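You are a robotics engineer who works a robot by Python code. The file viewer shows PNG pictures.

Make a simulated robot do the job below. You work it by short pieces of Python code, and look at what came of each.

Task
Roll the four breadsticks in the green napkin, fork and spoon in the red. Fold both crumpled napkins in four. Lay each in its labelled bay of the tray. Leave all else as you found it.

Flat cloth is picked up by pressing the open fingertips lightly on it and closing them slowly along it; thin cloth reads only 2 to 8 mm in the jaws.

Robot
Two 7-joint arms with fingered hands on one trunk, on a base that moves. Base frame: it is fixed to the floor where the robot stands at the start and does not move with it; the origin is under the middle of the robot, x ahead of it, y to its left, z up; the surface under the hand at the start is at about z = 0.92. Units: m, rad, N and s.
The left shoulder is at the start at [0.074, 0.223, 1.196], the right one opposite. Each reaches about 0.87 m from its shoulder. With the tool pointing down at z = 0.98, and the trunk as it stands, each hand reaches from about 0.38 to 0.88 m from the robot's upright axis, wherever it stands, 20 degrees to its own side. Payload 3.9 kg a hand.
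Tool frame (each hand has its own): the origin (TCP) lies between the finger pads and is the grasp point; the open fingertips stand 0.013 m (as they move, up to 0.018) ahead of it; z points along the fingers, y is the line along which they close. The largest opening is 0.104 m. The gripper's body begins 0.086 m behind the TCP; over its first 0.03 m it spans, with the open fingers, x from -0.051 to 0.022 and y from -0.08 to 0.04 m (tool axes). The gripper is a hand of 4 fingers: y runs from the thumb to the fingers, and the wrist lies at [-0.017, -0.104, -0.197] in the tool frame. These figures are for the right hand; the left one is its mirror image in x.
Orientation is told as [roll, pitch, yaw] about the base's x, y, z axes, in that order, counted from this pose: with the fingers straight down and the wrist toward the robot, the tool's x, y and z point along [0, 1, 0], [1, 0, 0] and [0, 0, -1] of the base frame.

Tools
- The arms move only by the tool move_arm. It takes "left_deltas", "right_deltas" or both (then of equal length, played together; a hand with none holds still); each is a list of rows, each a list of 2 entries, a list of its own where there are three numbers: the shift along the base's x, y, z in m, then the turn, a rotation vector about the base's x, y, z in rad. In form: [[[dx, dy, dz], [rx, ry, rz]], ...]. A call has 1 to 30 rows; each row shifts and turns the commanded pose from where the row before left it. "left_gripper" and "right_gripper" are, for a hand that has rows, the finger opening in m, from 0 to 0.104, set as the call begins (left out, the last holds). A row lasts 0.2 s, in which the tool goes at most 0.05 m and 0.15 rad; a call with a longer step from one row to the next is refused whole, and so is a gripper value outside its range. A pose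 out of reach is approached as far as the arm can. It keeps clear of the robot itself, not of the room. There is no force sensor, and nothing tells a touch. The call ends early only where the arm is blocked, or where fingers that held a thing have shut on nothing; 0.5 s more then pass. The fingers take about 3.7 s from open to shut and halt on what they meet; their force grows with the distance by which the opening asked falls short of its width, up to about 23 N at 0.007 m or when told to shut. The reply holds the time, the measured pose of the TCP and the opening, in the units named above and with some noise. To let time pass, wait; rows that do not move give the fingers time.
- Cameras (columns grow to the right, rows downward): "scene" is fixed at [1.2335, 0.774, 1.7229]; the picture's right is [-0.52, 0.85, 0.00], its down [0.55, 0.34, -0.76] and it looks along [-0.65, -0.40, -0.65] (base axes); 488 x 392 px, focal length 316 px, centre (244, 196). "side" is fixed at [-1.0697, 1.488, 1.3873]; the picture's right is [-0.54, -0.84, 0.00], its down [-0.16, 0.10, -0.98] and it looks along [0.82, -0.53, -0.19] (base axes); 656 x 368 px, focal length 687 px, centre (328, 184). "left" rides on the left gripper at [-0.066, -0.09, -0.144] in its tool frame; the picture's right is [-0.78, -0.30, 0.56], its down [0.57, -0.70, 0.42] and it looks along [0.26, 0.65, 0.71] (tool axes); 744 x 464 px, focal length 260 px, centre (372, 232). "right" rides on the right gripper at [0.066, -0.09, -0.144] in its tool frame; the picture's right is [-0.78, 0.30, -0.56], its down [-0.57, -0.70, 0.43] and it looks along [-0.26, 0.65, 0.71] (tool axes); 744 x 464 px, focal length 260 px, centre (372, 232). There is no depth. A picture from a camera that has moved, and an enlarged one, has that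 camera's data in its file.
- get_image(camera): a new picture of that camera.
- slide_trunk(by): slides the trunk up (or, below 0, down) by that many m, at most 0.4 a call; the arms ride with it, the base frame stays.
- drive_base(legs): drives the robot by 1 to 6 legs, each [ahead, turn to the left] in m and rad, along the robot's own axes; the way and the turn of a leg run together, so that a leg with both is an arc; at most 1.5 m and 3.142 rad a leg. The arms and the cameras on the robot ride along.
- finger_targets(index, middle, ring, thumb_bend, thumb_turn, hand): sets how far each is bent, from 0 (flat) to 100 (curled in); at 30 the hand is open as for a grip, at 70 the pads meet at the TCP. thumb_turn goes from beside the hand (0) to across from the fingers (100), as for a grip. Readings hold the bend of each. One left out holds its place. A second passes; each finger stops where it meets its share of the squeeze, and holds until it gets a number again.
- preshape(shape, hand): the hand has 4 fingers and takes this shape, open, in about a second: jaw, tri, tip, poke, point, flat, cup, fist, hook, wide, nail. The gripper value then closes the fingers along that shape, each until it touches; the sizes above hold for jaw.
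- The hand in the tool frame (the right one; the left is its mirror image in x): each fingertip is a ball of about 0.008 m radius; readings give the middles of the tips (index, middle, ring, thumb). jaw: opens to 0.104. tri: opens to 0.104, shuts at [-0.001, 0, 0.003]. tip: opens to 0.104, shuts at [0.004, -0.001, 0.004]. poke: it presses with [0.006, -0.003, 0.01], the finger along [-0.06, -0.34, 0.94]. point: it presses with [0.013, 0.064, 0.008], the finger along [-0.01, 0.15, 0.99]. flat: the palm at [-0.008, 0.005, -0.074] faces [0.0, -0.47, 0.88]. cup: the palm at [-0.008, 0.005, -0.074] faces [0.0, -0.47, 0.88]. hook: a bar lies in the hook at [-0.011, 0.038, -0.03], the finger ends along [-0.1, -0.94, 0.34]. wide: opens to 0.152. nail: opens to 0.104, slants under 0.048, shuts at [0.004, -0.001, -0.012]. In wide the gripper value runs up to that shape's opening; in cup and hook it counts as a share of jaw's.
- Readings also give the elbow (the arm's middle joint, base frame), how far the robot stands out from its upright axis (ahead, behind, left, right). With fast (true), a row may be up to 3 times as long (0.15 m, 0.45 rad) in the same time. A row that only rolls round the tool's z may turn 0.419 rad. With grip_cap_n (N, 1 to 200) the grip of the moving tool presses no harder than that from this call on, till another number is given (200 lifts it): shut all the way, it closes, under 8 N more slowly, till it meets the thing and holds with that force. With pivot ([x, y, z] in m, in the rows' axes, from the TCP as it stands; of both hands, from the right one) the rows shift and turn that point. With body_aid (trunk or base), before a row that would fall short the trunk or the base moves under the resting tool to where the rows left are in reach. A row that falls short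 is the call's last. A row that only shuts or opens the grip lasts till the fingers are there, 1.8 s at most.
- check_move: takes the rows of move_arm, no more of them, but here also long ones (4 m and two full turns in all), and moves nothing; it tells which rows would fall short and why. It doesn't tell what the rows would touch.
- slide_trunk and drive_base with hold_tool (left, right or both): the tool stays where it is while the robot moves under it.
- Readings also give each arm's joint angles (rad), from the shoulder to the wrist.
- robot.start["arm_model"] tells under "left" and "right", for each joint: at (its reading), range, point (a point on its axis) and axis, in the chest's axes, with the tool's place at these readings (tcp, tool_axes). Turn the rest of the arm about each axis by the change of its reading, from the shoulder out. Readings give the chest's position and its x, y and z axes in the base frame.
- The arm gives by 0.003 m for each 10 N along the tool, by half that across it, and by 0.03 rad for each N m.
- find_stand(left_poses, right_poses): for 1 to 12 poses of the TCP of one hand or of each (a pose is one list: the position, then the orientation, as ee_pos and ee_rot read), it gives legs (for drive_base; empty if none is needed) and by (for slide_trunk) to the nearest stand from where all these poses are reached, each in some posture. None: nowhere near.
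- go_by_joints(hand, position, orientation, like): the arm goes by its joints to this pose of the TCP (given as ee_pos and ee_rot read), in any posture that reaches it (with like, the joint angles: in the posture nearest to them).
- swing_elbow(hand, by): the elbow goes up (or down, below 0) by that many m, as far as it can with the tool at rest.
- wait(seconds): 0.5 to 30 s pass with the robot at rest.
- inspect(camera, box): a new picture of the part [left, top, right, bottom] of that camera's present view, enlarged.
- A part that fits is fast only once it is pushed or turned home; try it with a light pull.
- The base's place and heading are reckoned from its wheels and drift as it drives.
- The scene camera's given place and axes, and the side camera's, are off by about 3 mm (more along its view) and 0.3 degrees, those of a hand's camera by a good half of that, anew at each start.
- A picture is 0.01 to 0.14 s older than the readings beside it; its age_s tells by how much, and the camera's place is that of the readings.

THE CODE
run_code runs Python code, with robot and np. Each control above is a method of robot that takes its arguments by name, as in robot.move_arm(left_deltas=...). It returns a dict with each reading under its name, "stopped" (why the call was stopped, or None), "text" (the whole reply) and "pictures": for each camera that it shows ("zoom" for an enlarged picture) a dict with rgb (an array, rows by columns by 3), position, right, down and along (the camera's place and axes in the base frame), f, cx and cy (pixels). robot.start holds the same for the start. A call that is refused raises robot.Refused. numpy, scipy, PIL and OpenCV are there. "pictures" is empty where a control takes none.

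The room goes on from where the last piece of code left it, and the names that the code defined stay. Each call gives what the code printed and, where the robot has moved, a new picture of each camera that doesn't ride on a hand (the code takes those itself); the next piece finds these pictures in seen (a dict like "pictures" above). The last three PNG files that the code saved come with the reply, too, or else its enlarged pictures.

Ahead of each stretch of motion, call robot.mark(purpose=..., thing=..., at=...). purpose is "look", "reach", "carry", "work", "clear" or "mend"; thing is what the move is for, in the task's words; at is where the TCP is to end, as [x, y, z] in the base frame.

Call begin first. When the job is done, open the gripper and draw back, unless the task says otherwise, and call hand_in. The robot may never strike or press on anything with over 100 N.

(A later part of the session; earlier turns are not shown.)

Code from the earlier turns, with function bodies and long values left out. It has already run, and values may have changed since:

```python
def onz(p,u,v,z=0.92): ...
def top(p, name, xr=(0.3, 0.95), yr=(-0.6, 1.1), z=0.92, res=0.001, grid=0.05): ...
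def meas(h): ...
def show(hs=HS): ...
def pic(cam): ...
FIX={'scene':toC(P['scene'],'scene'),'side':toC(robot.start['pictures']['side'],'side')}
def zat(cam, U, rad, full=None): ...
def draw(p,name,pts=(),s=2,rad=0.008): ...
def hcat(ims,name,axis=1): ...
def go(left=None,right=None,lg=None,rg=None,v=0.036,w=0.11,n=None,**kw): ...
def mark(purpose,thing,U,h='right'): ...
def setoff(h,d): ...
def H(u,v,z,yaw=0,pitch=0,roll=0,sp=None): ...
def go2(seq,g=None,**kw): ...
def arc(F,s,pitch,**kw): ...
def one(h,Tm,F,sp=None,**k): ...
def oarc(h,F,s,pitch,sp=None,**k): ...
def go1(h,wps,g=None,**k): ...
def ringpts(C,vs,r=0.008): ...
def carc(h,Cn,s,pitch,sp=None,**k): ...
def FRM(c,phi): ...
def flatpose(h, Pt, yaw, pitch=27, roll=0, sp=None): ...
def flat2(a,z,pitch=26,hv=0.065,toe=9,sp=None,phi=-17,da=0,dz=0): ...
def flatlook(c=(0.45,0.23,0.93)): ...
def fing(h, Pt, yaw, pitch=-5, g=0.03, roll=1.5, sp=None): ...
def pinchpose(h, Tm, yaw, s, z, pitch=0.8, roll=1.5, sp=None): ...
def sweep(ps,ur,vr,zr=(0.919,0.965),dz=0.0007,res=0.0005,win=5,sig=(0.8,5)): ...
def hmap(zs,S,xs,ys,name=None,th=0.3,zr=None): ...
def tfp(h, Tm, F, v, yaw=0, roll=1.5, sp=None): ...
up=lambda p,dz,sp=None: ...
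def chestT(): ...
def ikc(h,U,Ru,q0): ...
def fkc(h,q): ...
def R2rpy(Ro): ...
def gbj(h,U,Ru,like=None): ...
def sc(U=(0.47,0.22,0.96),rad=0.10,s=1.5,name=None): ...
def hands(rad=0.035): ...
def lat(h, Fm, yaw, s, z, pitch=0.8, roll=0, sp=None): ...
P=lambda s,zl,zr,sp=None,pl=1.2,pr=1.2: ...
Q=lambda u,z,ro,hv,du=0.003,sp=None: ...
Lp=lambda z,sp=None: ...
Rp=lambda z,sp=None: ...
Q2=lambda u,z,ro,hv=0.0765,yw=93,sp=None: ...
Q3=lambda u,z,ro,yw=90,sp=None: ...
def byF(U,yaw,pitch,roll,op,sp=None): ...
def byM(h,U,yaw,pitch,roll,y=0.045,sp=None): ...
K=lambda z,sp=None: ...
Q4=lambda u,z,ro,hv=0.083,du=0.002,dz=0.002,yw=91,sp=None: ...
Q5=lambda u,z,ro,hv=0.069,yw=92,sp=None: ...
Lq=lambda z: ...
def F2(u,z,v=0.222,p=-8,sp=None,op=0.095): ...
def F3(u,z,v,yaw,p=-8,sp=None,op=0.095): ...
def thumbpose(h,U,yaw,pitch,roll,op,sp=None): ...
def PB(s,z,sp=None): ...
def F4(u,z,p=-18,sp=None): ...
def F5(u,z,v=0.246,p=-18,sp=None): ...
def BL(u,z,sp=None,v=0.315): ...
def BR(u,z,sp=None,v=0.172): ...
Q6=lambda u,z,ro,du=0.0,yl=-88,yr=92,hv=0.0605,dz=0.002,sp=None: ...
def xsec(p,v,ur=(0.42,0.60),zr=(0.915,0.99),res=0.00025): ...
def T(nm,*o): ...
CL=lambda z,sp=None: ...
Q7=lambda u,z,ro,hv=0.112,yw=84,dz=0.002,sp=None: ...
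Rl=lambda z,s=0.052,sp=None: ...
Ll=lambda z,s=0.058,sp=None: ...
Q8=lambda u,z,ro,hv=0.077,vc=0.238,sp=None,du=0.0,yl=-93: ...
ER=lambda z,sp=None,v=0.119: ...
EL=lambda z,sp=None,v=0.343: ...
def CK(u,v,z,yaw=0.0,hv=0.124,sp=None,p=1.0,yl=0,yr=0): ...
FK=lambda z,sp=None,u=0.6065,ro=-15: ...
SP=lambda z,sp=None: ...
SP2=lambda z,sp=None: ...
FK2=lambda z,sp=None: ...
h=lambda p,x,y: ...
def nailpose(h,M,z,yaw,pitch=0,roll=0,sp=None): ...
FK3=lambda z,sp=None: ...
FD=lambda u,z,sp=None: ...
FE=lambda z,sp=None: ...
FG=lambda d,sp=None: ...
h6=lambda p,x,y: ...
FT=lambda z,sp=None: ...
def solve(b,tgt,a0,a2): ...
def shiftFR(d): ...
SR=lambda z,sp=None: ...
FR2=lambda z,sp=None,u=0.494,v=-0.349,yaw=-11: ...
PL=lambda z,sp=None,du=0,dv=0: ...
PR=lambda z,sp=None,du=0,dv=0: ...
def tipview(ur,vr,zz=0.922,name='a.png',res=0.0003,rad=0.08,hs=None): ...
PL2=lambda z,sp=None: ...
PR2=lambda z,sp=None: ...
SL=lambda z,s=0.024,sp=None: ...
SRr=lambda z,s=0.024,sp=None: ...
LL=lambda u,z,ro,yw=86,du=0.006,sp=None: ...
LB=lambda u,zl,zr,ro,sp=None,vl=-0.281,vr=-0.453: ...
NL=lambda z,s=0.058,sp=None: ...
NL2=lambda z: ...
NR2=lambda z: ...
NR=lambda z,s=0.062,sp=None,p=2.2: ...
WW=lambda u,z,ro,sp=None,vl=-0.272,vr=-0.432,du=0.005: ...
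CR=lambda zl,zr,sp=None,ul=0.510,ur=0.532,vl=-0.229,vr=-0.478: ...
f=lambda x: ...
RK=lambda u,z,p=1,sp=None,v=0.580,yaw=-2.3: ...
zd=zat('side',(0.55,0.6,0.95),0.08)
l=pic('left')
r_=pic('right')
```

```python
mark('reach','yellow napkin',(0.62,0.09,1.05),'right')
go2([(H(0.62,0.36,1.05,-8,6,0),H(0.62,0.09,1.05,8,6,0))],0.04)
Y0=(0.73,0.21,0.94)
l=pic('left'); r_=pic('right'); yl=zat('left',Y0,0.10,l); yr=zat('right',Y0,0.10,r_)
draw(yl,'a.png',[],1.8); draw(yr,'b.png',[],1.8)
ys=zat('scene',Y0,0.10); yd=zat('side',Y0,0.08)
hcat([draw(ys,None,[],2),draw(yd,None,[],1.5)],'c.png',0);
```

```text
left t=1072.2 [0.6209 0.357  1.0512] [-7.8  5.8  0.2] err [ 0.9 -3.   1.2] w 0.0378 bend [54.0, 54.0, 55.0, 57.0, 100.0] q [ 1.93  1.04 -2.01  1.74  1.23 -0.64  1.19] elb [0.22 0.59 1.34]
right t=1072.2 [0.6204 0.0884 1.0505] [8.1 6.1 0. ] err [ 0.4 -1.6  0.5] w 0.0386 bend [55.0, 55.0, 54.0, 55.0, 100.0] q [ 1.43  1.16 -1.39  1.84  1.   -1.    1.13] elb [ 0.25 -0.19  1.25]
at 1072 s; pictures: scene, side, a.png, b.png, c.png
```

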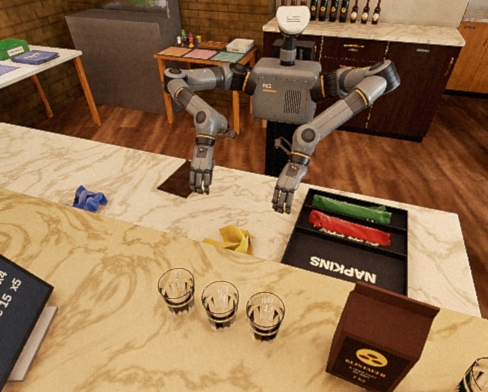

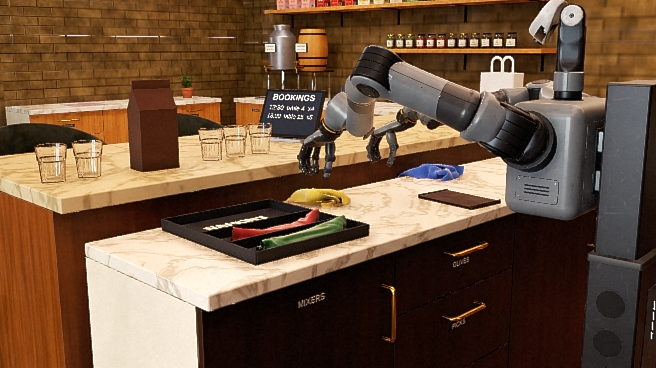

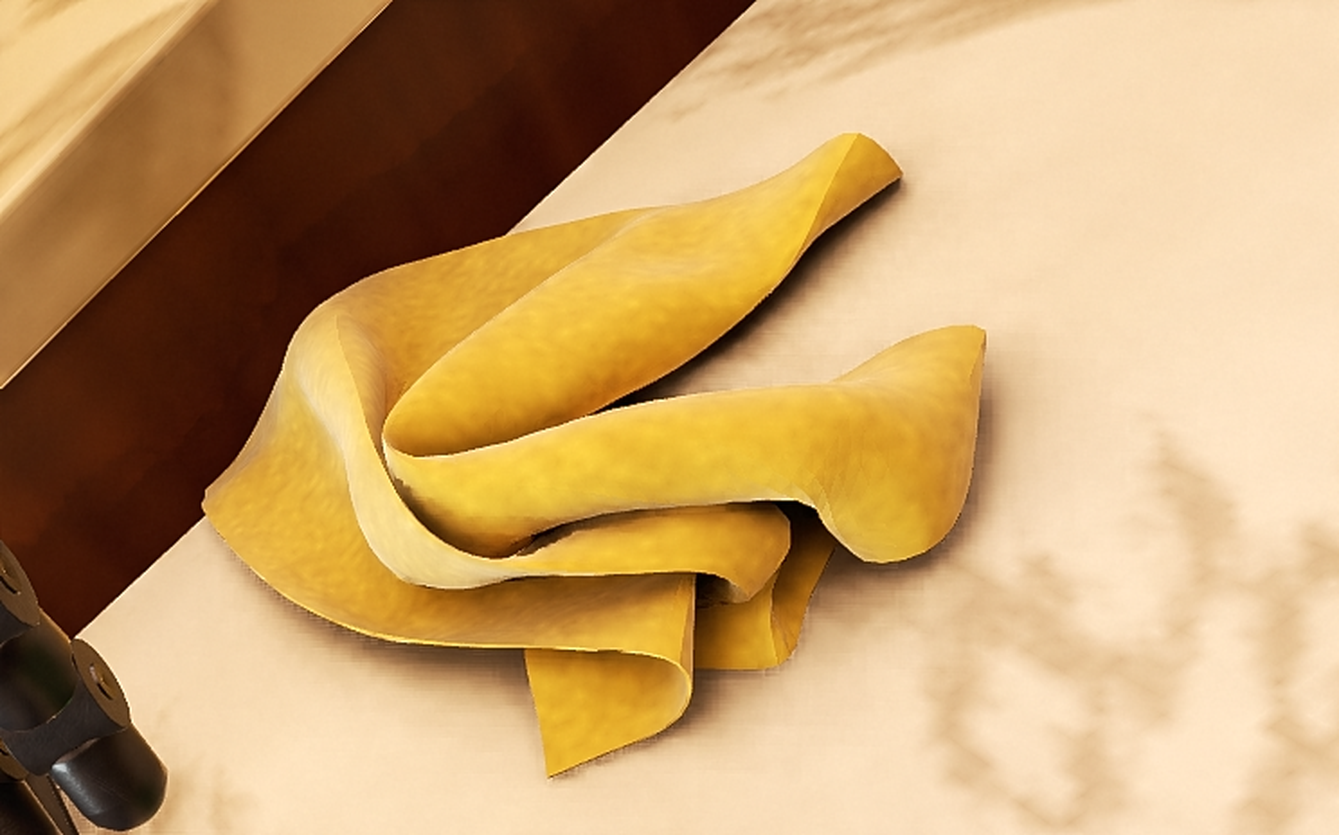

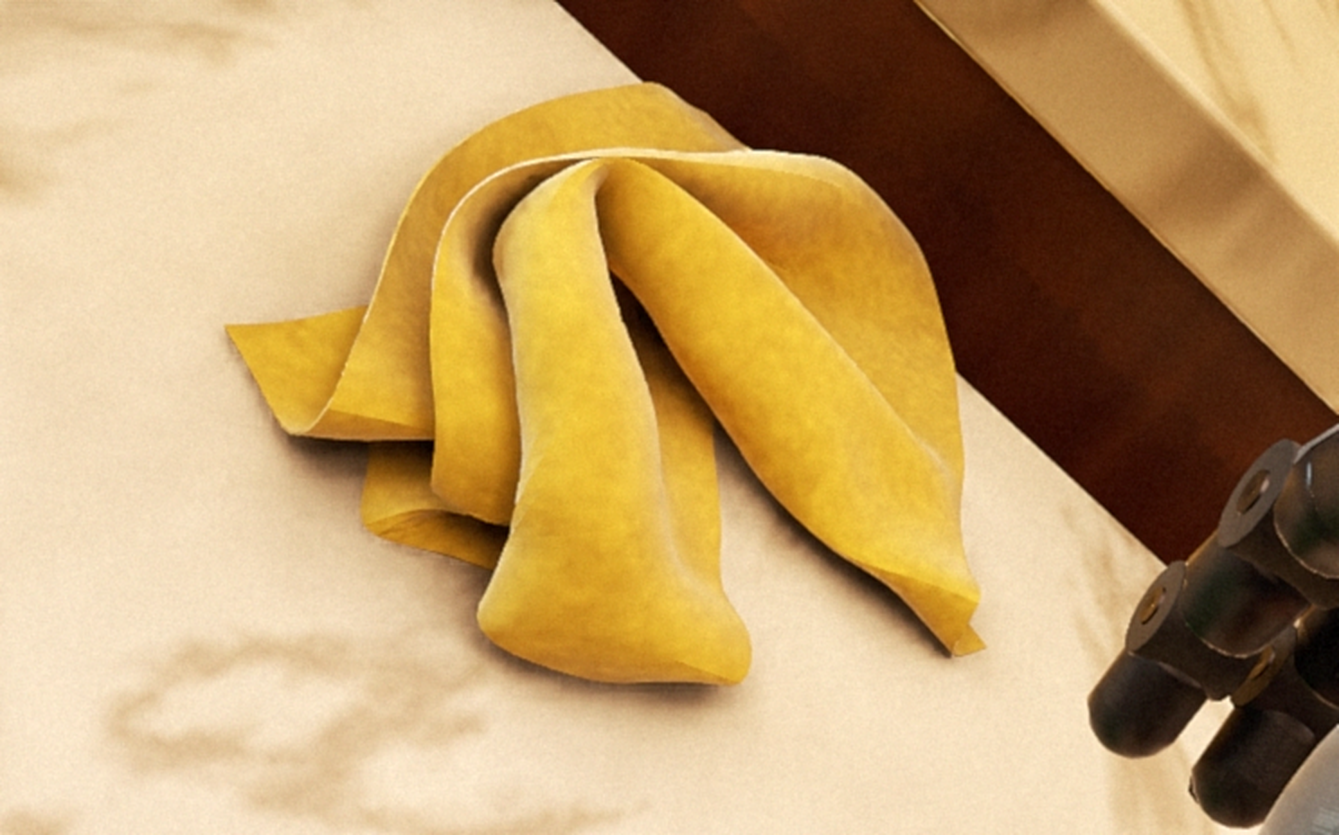

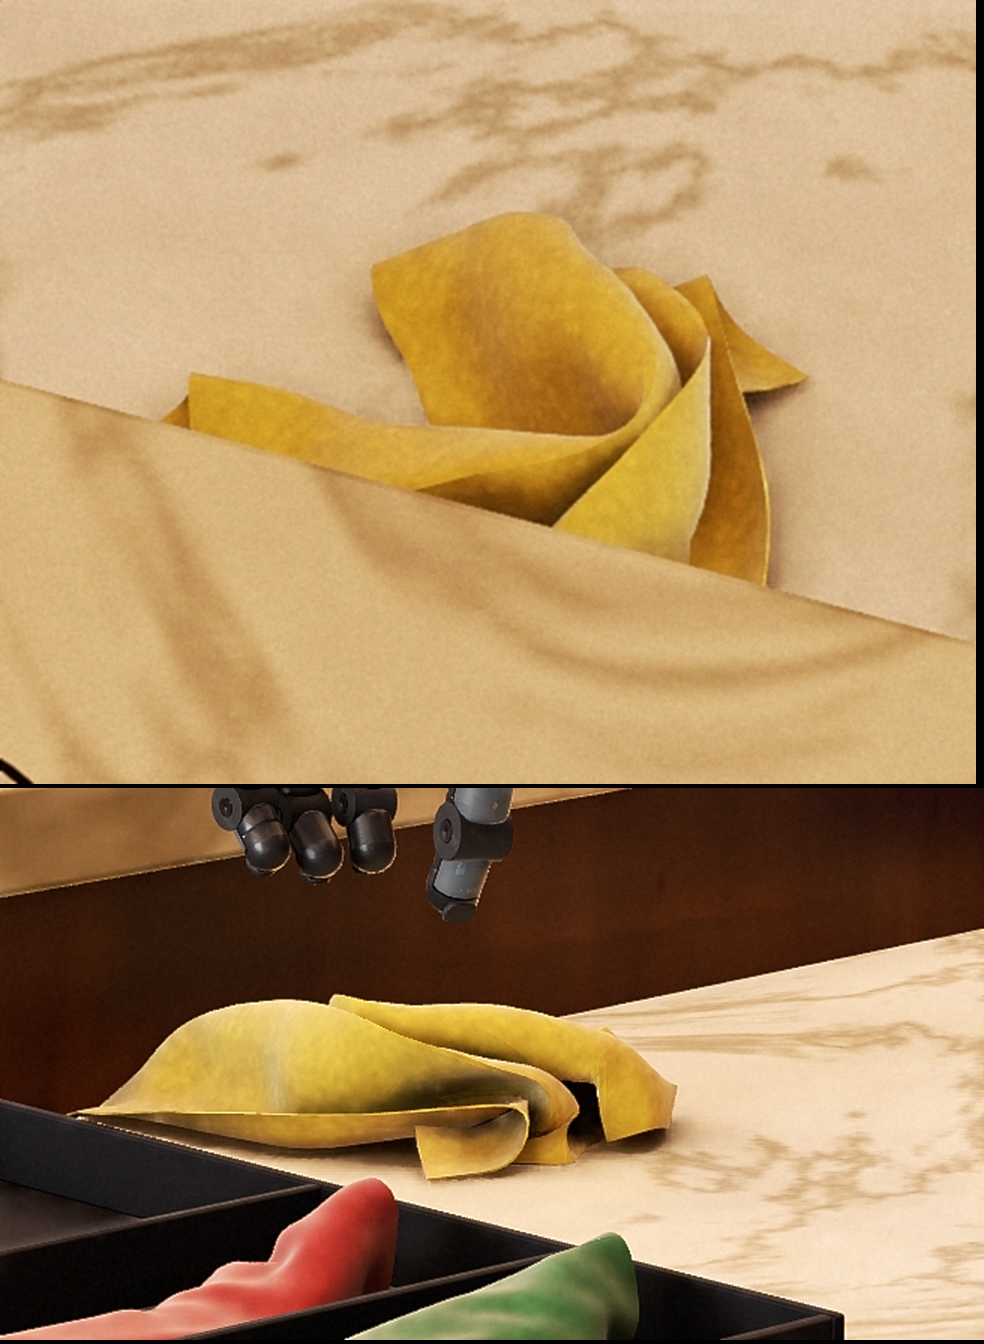

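```python
h8=lambda p,x,y:(p,x/1.8,y/1.8)
C1=T('cornerNL',h8(yl,549,777),h8(yr,226,325))
T('cornerNL sc',h8(yl,549,777),h8(yr,226,325),(ys,404,188))
T('loop top',h8(yl,688,672),h8(yr,322,412))
T('loop bottom',h8(yl,680,715),h8(yr,292,433))
T('edge hidden start',h8(yl,526,650),(yd,416/1.5,(1128-788)/1.5))
T('right tip',h8(yl,902,175),h8(yr,953,655))
T('right tip top',h8(yl,850,133),h8(yr,978,596))
print('far-left',np.round(onz(yl,203/1.8,505/1.8,0.923),4),np.round(onz(yr,985/1.8,647/1.8,0.922),4))
T('far-left',h8(yl,203,505),(yd,72/1.5,(1114-788)/1.5))
hcat([top(q,None,(0.62,0.86),(0.08,0.34),0.93,0.0004,0.02) for q in (yl,yr)],'a.png');
```

```text
cornerNL [0.6888 0.288  0.9167] [0.9 0.9]
cornerNL sc [0.6841 0.2871 0.9231] [1.8 2.6 1.5]
loop top [0.6746 0.2529 0.9354] [0.9 0.9]
loop bottom [0.6759 0.2584 0.9215] [1.4 1.4]
edge hidden start [0.7087 0.2705 0.9317] [2.6 2.6]
right tip [0.7565 0.1202 0.9183] [3.6 3.6]
right tip top [0.7627 0.1261 0.9357] [3.5 3.5]
far-left [0.8516 0.3061 0.923 ] [0.7582 0.115  0.922 ]
far-left [0.8464 0.3044 0.922 ] [4.3 4.3]
at 1072 s; pictures: a.png
```

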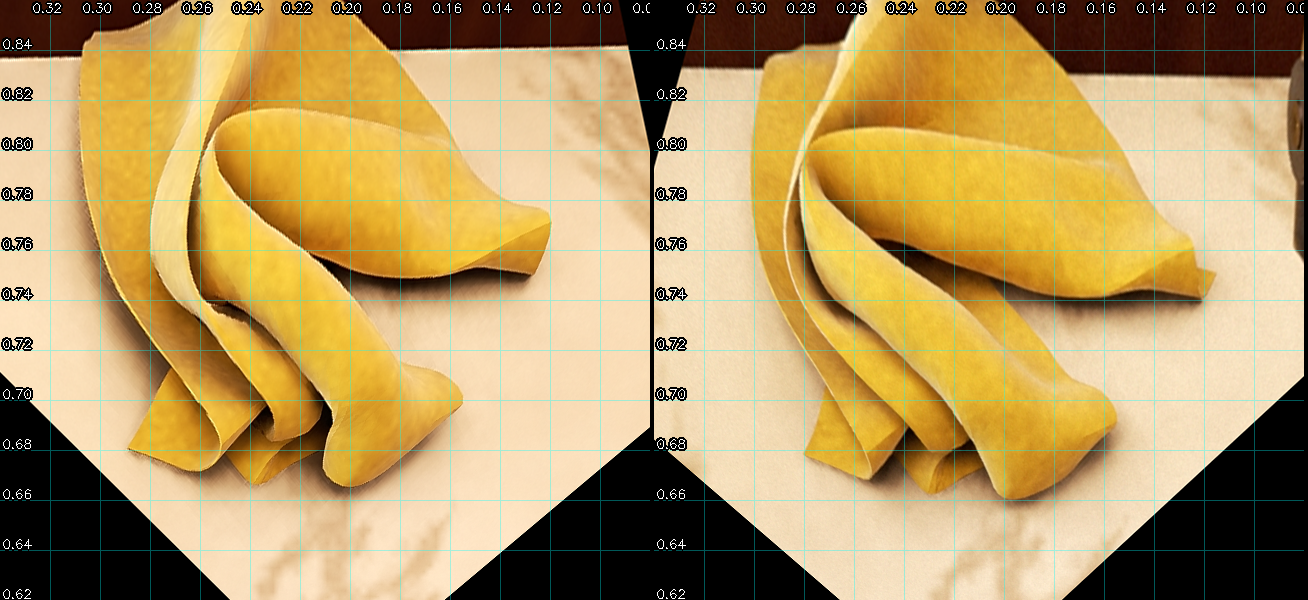

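```python
Y1=lambda z,sp=None,u=0.763,v=0.129: H(u,v,z,3,5,2,sp)
mark('reach','yellow napkin',(0.763,0.129,0.937),'right')
go(None,[H(0.735,0.122,1.0,4,6,1),Y1(0.958,0.02)],rg=0.044,grip_cap_n=20)
tipview(0.06,0.06,0.928,res=0.0002,hs=['right'])
f=pic('right'); draw(zat('right',(0.76,0.135,0.935),0.05,f),'b.png',[],1.5)
f=pic('left'); draw(zat('left',(0.76,0.135,0.94),0.05,f),'c.png',[],1.5);
```

```text
right t=1074.0 [0.7631 0.1279 0.9579] [3.2 4.9 2. ] err [ 0.1 -1.1 -0.1] w 0.0428 bend [53.0, 53.0, 53.0, 54.0, 100.0] q [ 1.43  0.52 -1.46  0.86  1.14 -0.78  0.86] elb [ 0.32 -0.04  1.19]
at 1074 s; pictures: scene, side, a.png, b.png, c.png
```

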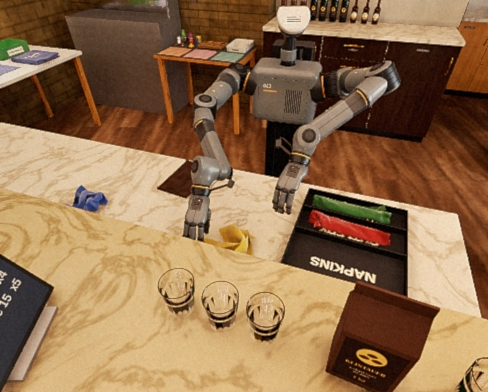

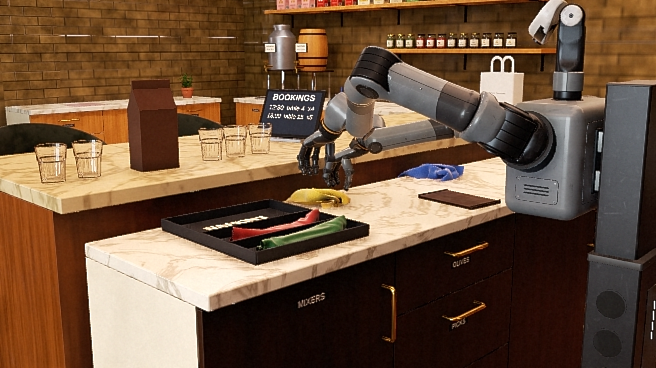

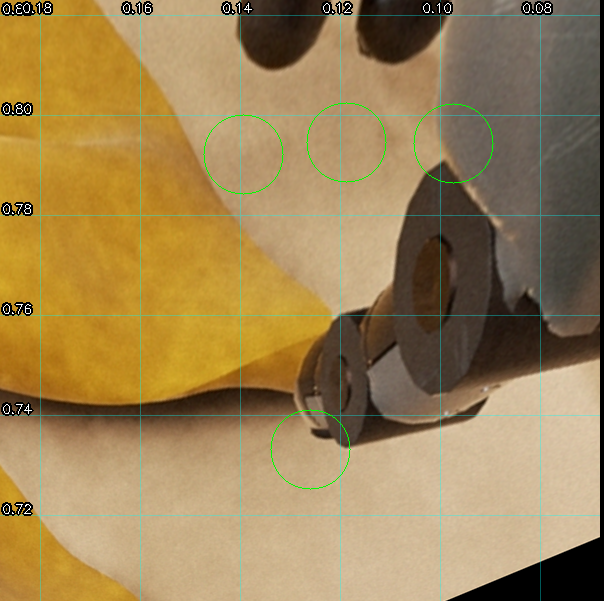

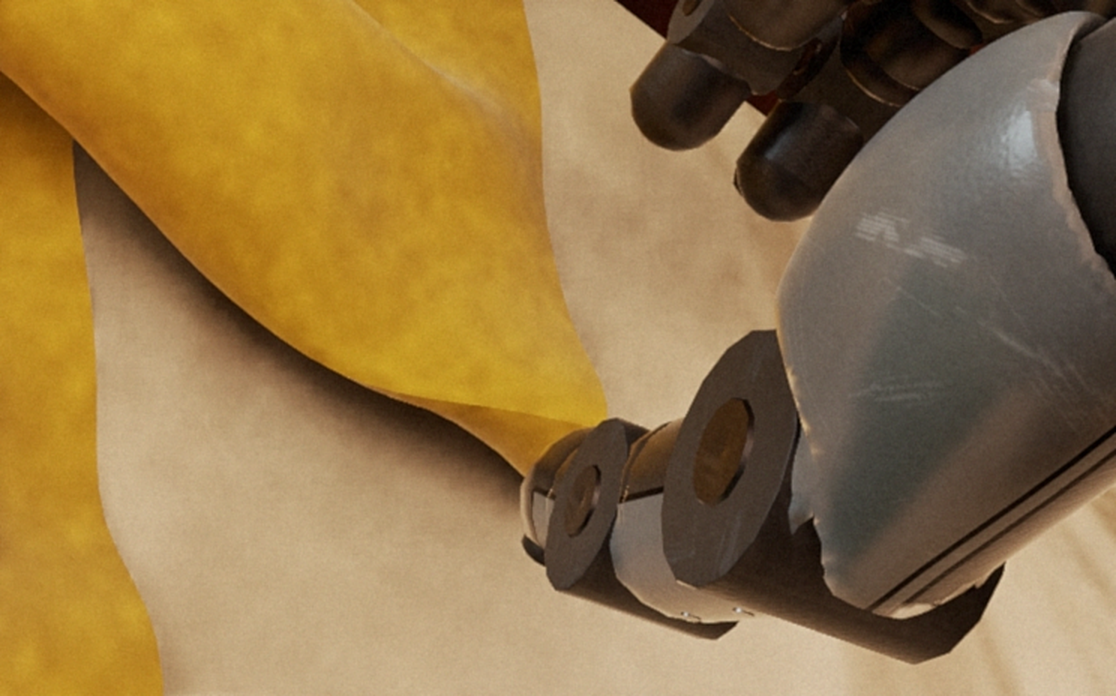

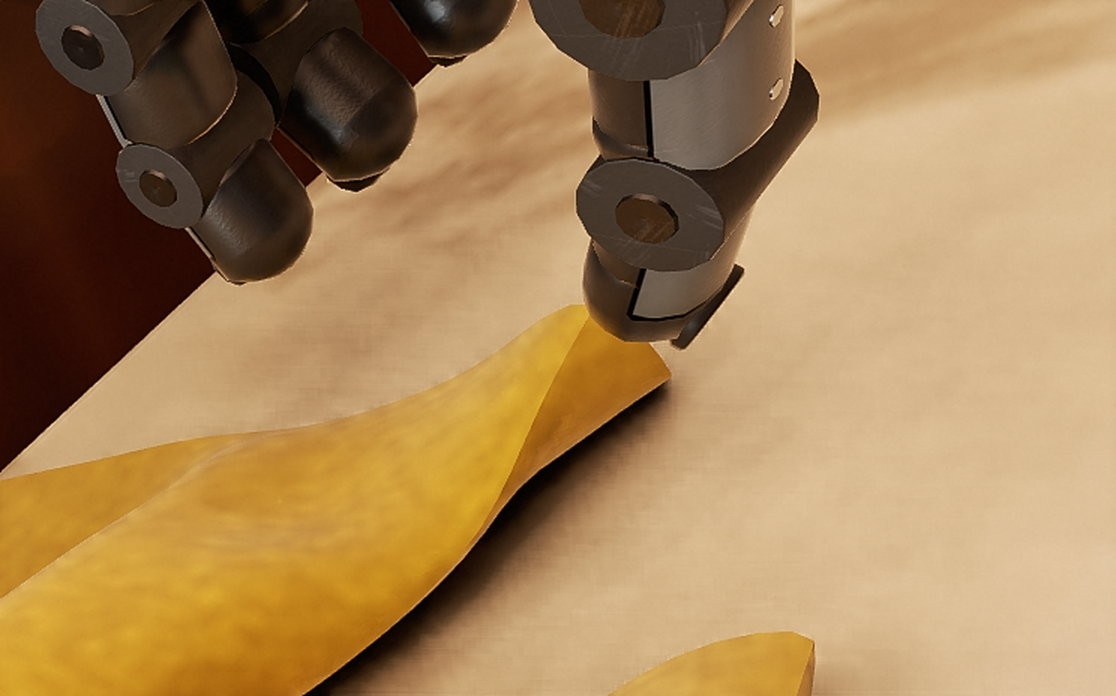

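```python
Y1=lambda z,sp=None,u=0.757,v=0.133: H(u,v,z,0,4,2,sp)
go(None,[Y1(0.9355,0.012)])
go1('right',[Y1(0.9325)],0.0,n=8,grip_cap_n=20)
mark('work','yellow napkin',(0.735,0.125,1.0),'right')
go1('right',[H(0.735,0.125,1.0,0,6,2)],None)
f=pic('right'); draw(zat('right',meas('right')[0],0.06,f),'b.png',[],1.5)
f=pic('left'); draw(zat('left',meas('right')[0]+[0,0.03,-0.03],0.09,f),'c.png',[],1.5);
```

```text
right t=1074.8 [0.7575 0.1314 0.9354] [0.2 4.  1.8] err [ 0.5 -1.6 -0.1] w 0.0428 bend [53.0, 53.0, 53.0, 54.0, 100.0] q [ 1.4   0.49 -1.47  0.84  1.09 -0.79  0.95] elb [ 0.32 -0.03  1.18]
right t=1078.7 [0.7575 0.1318 0.9349] [0.4 4.1 1.8] err [ 0.5 -1.2  2.4] w 0.0 bend [68.0, 70.0, 72.0, 70.0, 100.0] q [ 1.4   0.49 -1.47  0.84  1.09 -0.79  0.95] elb [ 0.32 -0.03  1.17]
right t=1079.6 [0.7354 0.123  1.0004] [-0.   6.   2.2] err [ 0.4 -2.   0.4] w 0.0 bend [68.0, 71.0, 72.0, 70.0, 100.0] q [ 1.45  0.7  -1.45  1.17  1.02 -0.9   1.08] elb [ 0.31 -0.08  1.21]
at 1080 s; pictures: scene, side, b.png, c.png
```

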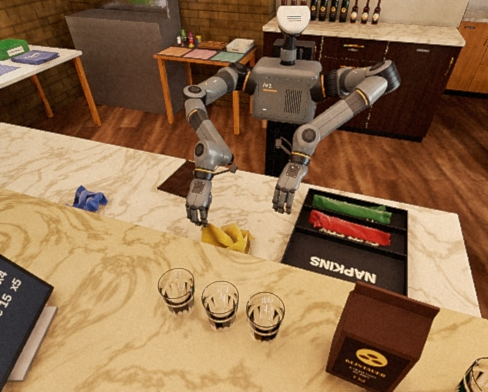

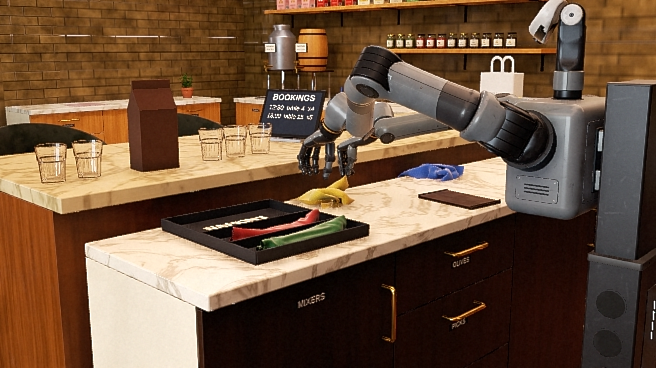

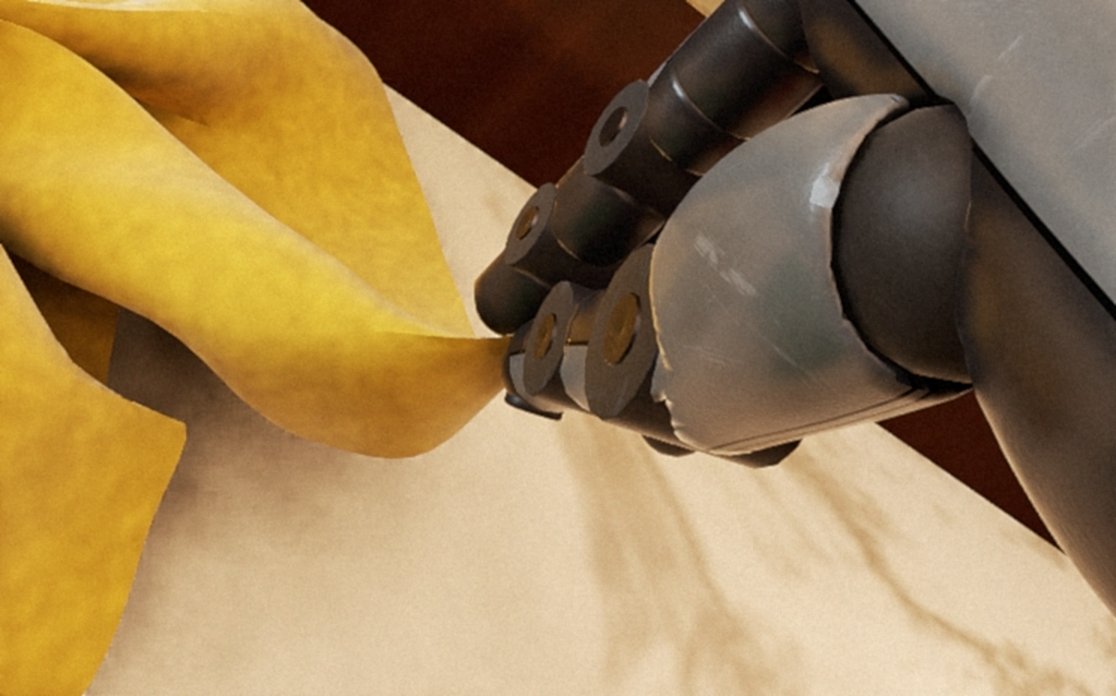

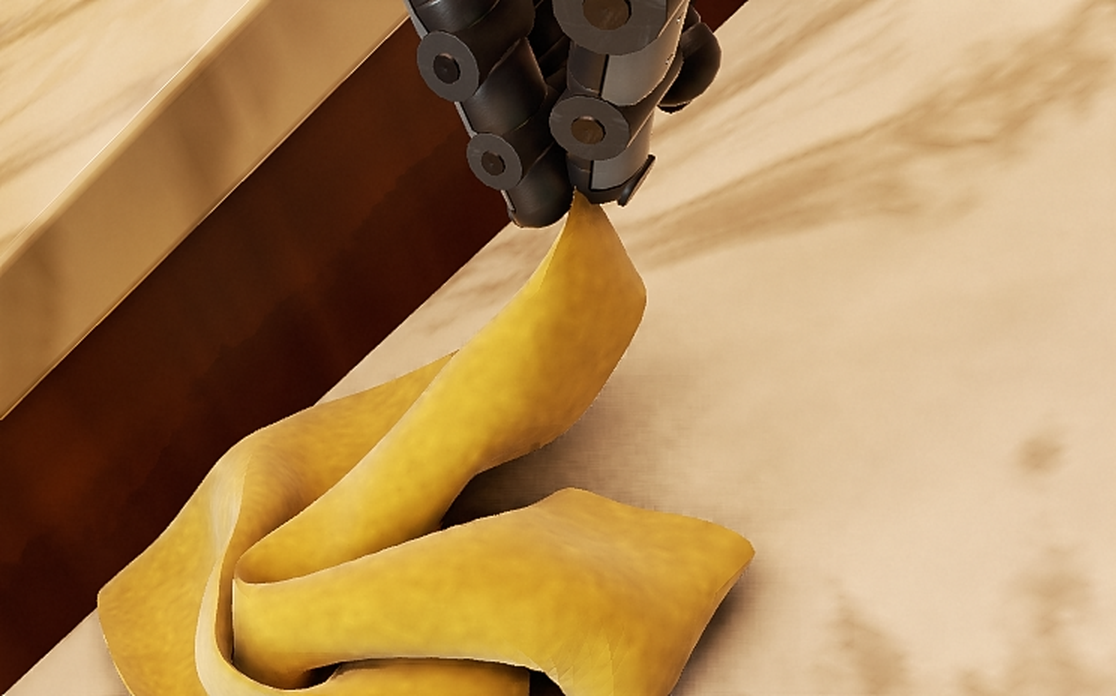

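```python
mark('work','yellow napkin',(0.56,0.14,1.31),'right')
go(None,[H(0.69,0.135,1.12,0,12,0),H(0.61,0.14,1.25,0,22,0),H(0.56,0.14,1.31,0,25,0,0.025)],v=0.04)
Yc=(0.56,0.14,1.12)
def views(Yc,rad=0.22,name='a.png',cams=('scene','side','left')):
    out={}
    for c in cams:
        out[c]=zat(c,Yc,rad) if c in FIX else zat(c,Yc,rad,pic(c))
    return out
V=views(Yc)
draw(V['scene'],'a.png',[],2); draw(V['side'],'b.png',[],2); draw(V['left'],'c.png',[],1.6);
```

```text
right t=1082.9 [0.5609 0.1389 1.3098] [ 0.2 24.5  0. ] err [ 0.9 -1.1 -0.2] w 0.0 bend [68.0, 71.0, 72.0, 70.0, 100.0] q [ 1.8   1.19 -1.2   1.99  1.03 -1.39  1.31] elb [ 0.23 -0.17  1.34]
at 1083 s; pictures: scene, side, a.png, b.png, c.png
```

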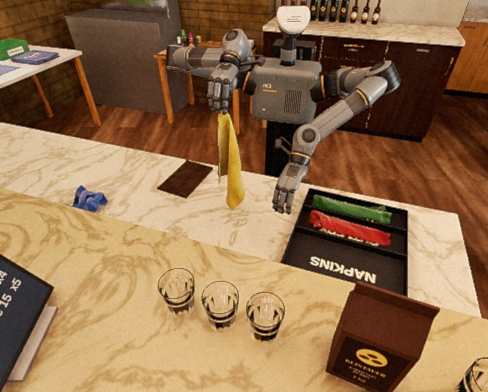

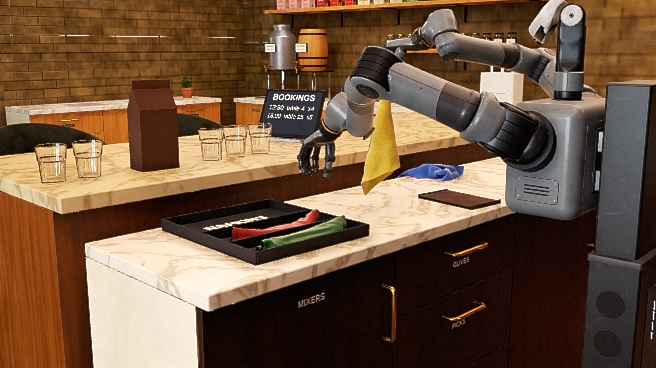

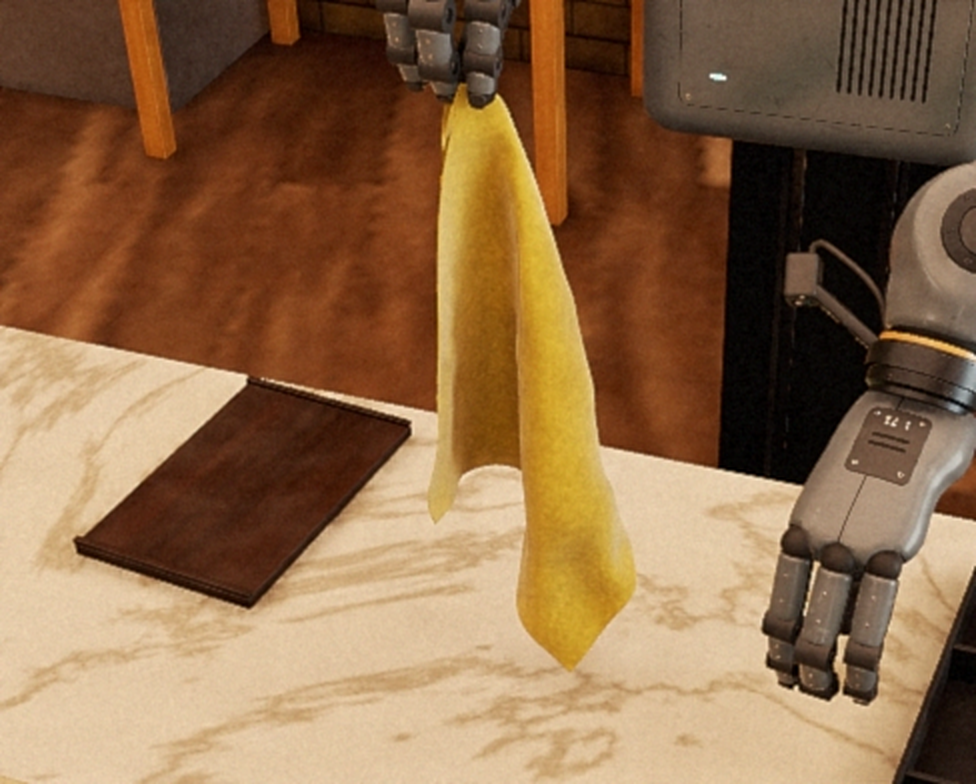

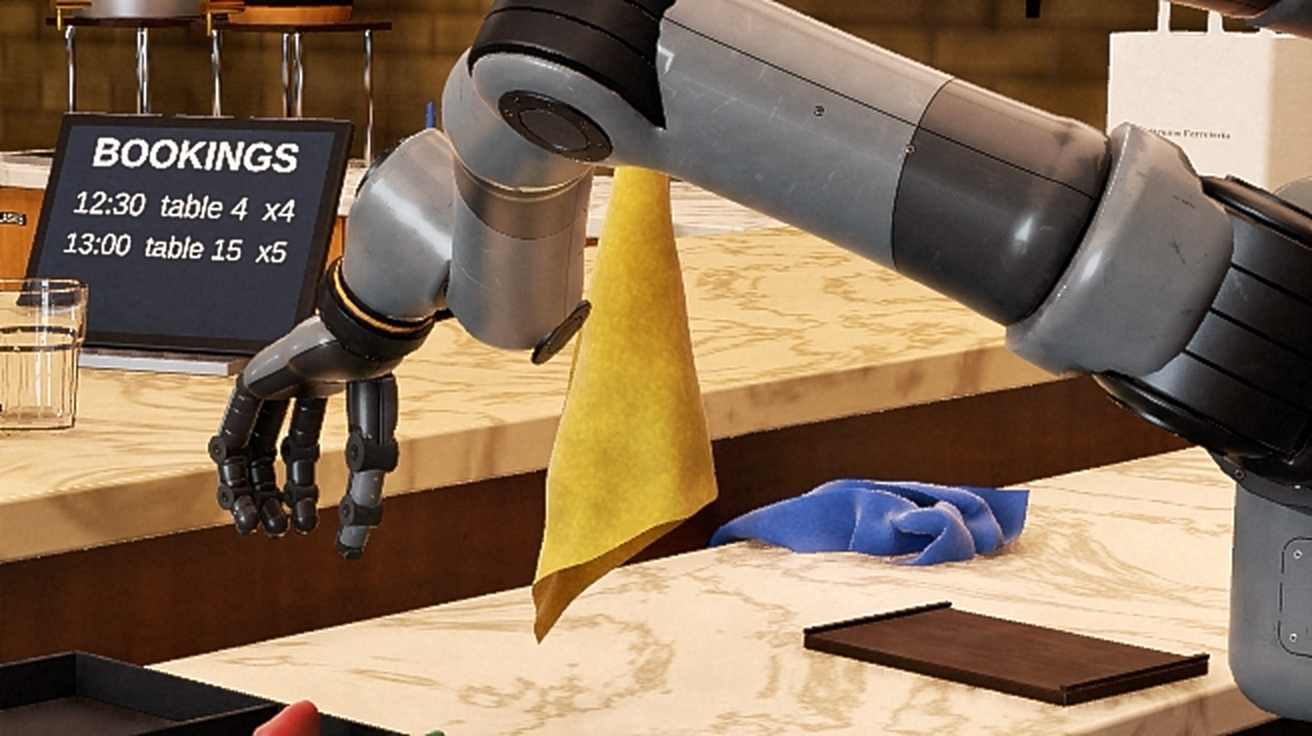

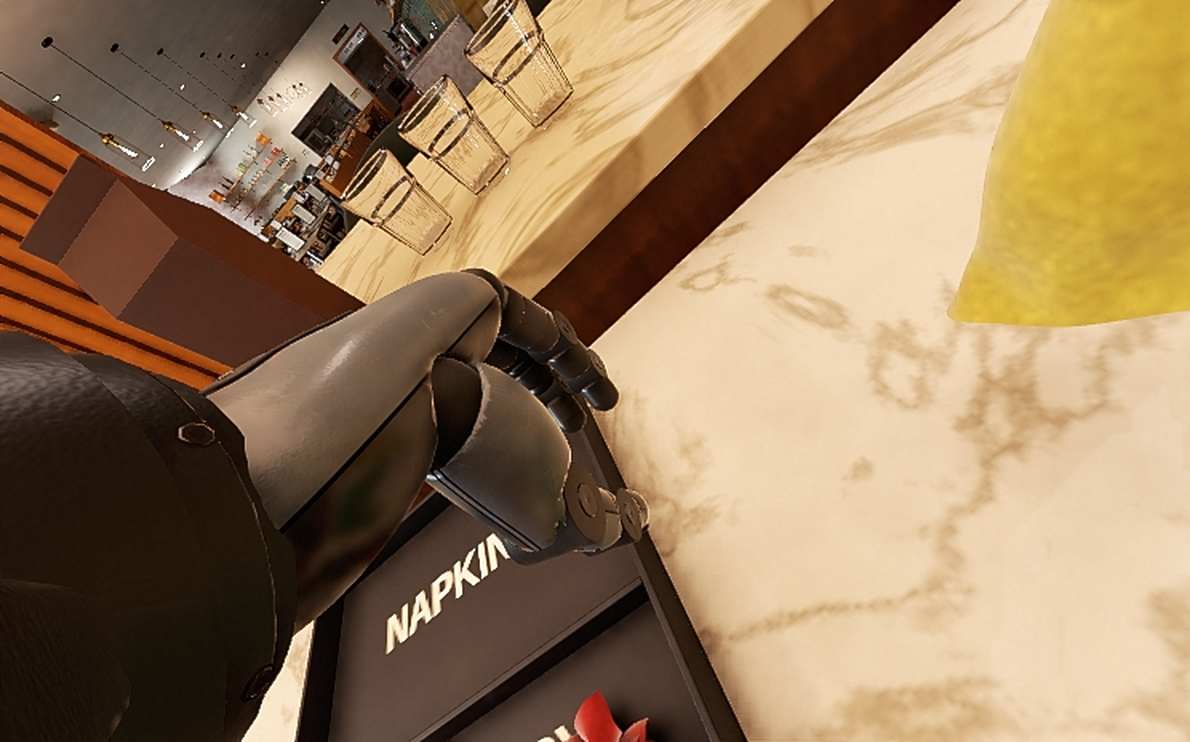

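```python
show()
Yc=np.array([0.58,0.16,1.14])
V=views(Yc,0.22)
for c in V: print(c,V[c]['rgb'].shape, np.round(V[c]['position'],3))
draw(V['scene'],'a.png',[],2);draw(V['side'],'b.png',[],2);draw(V['left'],'c.png',[],1.6)
```

```text
left t=1082.9 [0.6204 0.3586 1.0501] [-7.7  5.8  0.1] err [ 0.4 -1.4  0.1] w 0.0378 bend [54.0, 54.0, 55.0, 57.0, 100.0] q [ 1.93  1.04 -2.01  1.74  1.23 -0.64  1.19] elb [0.22 0.59 1.34]
right t=1082.9 [0.5609 0.1389 1.3098] [ 0.2 24.5  0. ] err [ 0.9 -1.1 -0.2] w 0.0 bend [68.0, 71.0, 72.0, 70.0, 100.0] q [ 1.8   1.19 -1.2   1.99  1.03 -1.39  1.31] elb [ 0.23 -0.17  1.34]
scene (392, 488, 3) [1.375 0.493 1.725]
side (368, 656, 3) [-0.726  1.68   1.387]
left (464, 744, 3) [0.509 0.307 1.183]
at 1086 s; pictures: a.png, b.png, c.png
```

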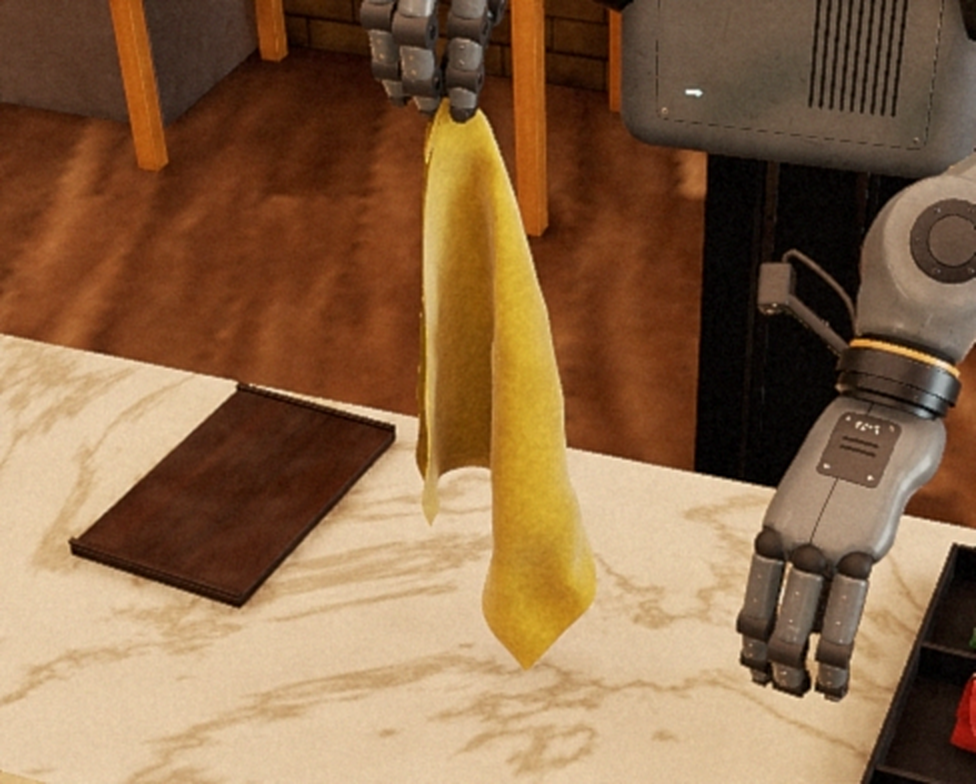

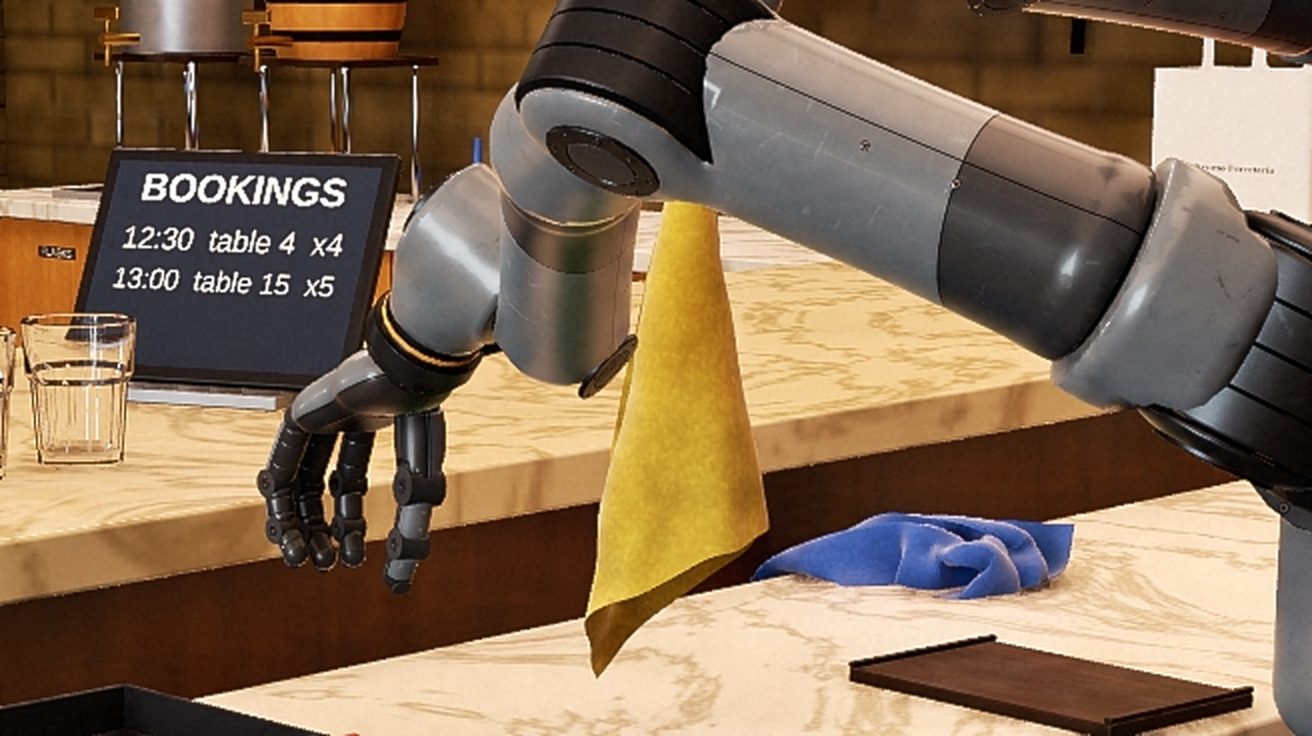

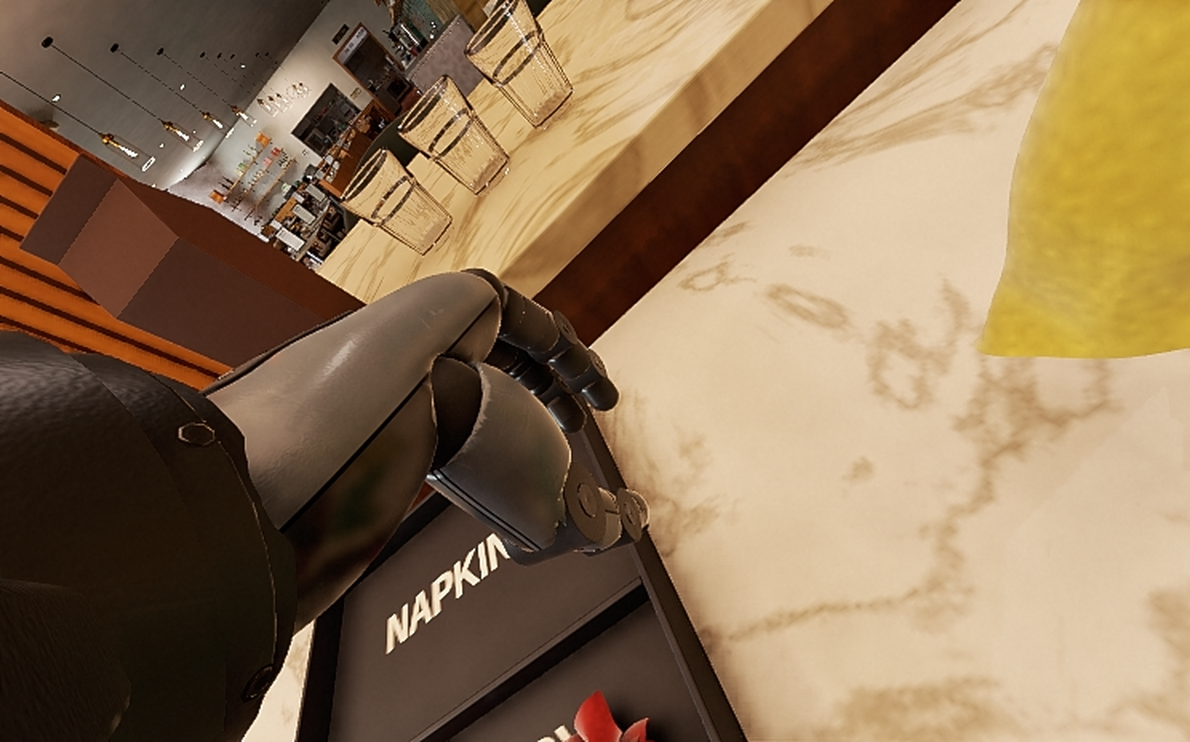

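```python
S,E,L=V['scene'],V['side'],V['left']
for nm,s_,e_,l_ in [('a',(527,668),(588,618),(978,352)),('b',(527,668),(597,678),(978,352))]:
    T(nm,(S,s_[0]/2,s_[1]/2),(E,e_[0]/2,e_[1]/2),(L,l_[0]/1.6,l_[1]/1.6))
T('c',(S,431/2,525/2),(E,597/2,678/2))
T('d',(S,431/2,525/2),(E,588/2,618/2))
V=views(Yc,0.22)
draw(V['scene'],'a.png',[],2);draw(V['side'],'b.png',[],2)
f=pic('right');draw(f,'c.png',[],1.6)
```

```text
a [0.604  0.1962 0.9742] [12.7 15.5 15.5]
b [0.6    0.191  0.9519] [6.2 2.7 8.2]
c [0.5916 0.1435 0.9874] [53.8 53.8]
d [0.6078 0.1462 1.014 ] [41.7 41.7]
at 1086 s; pictures: a.png, b.png, c.png
```

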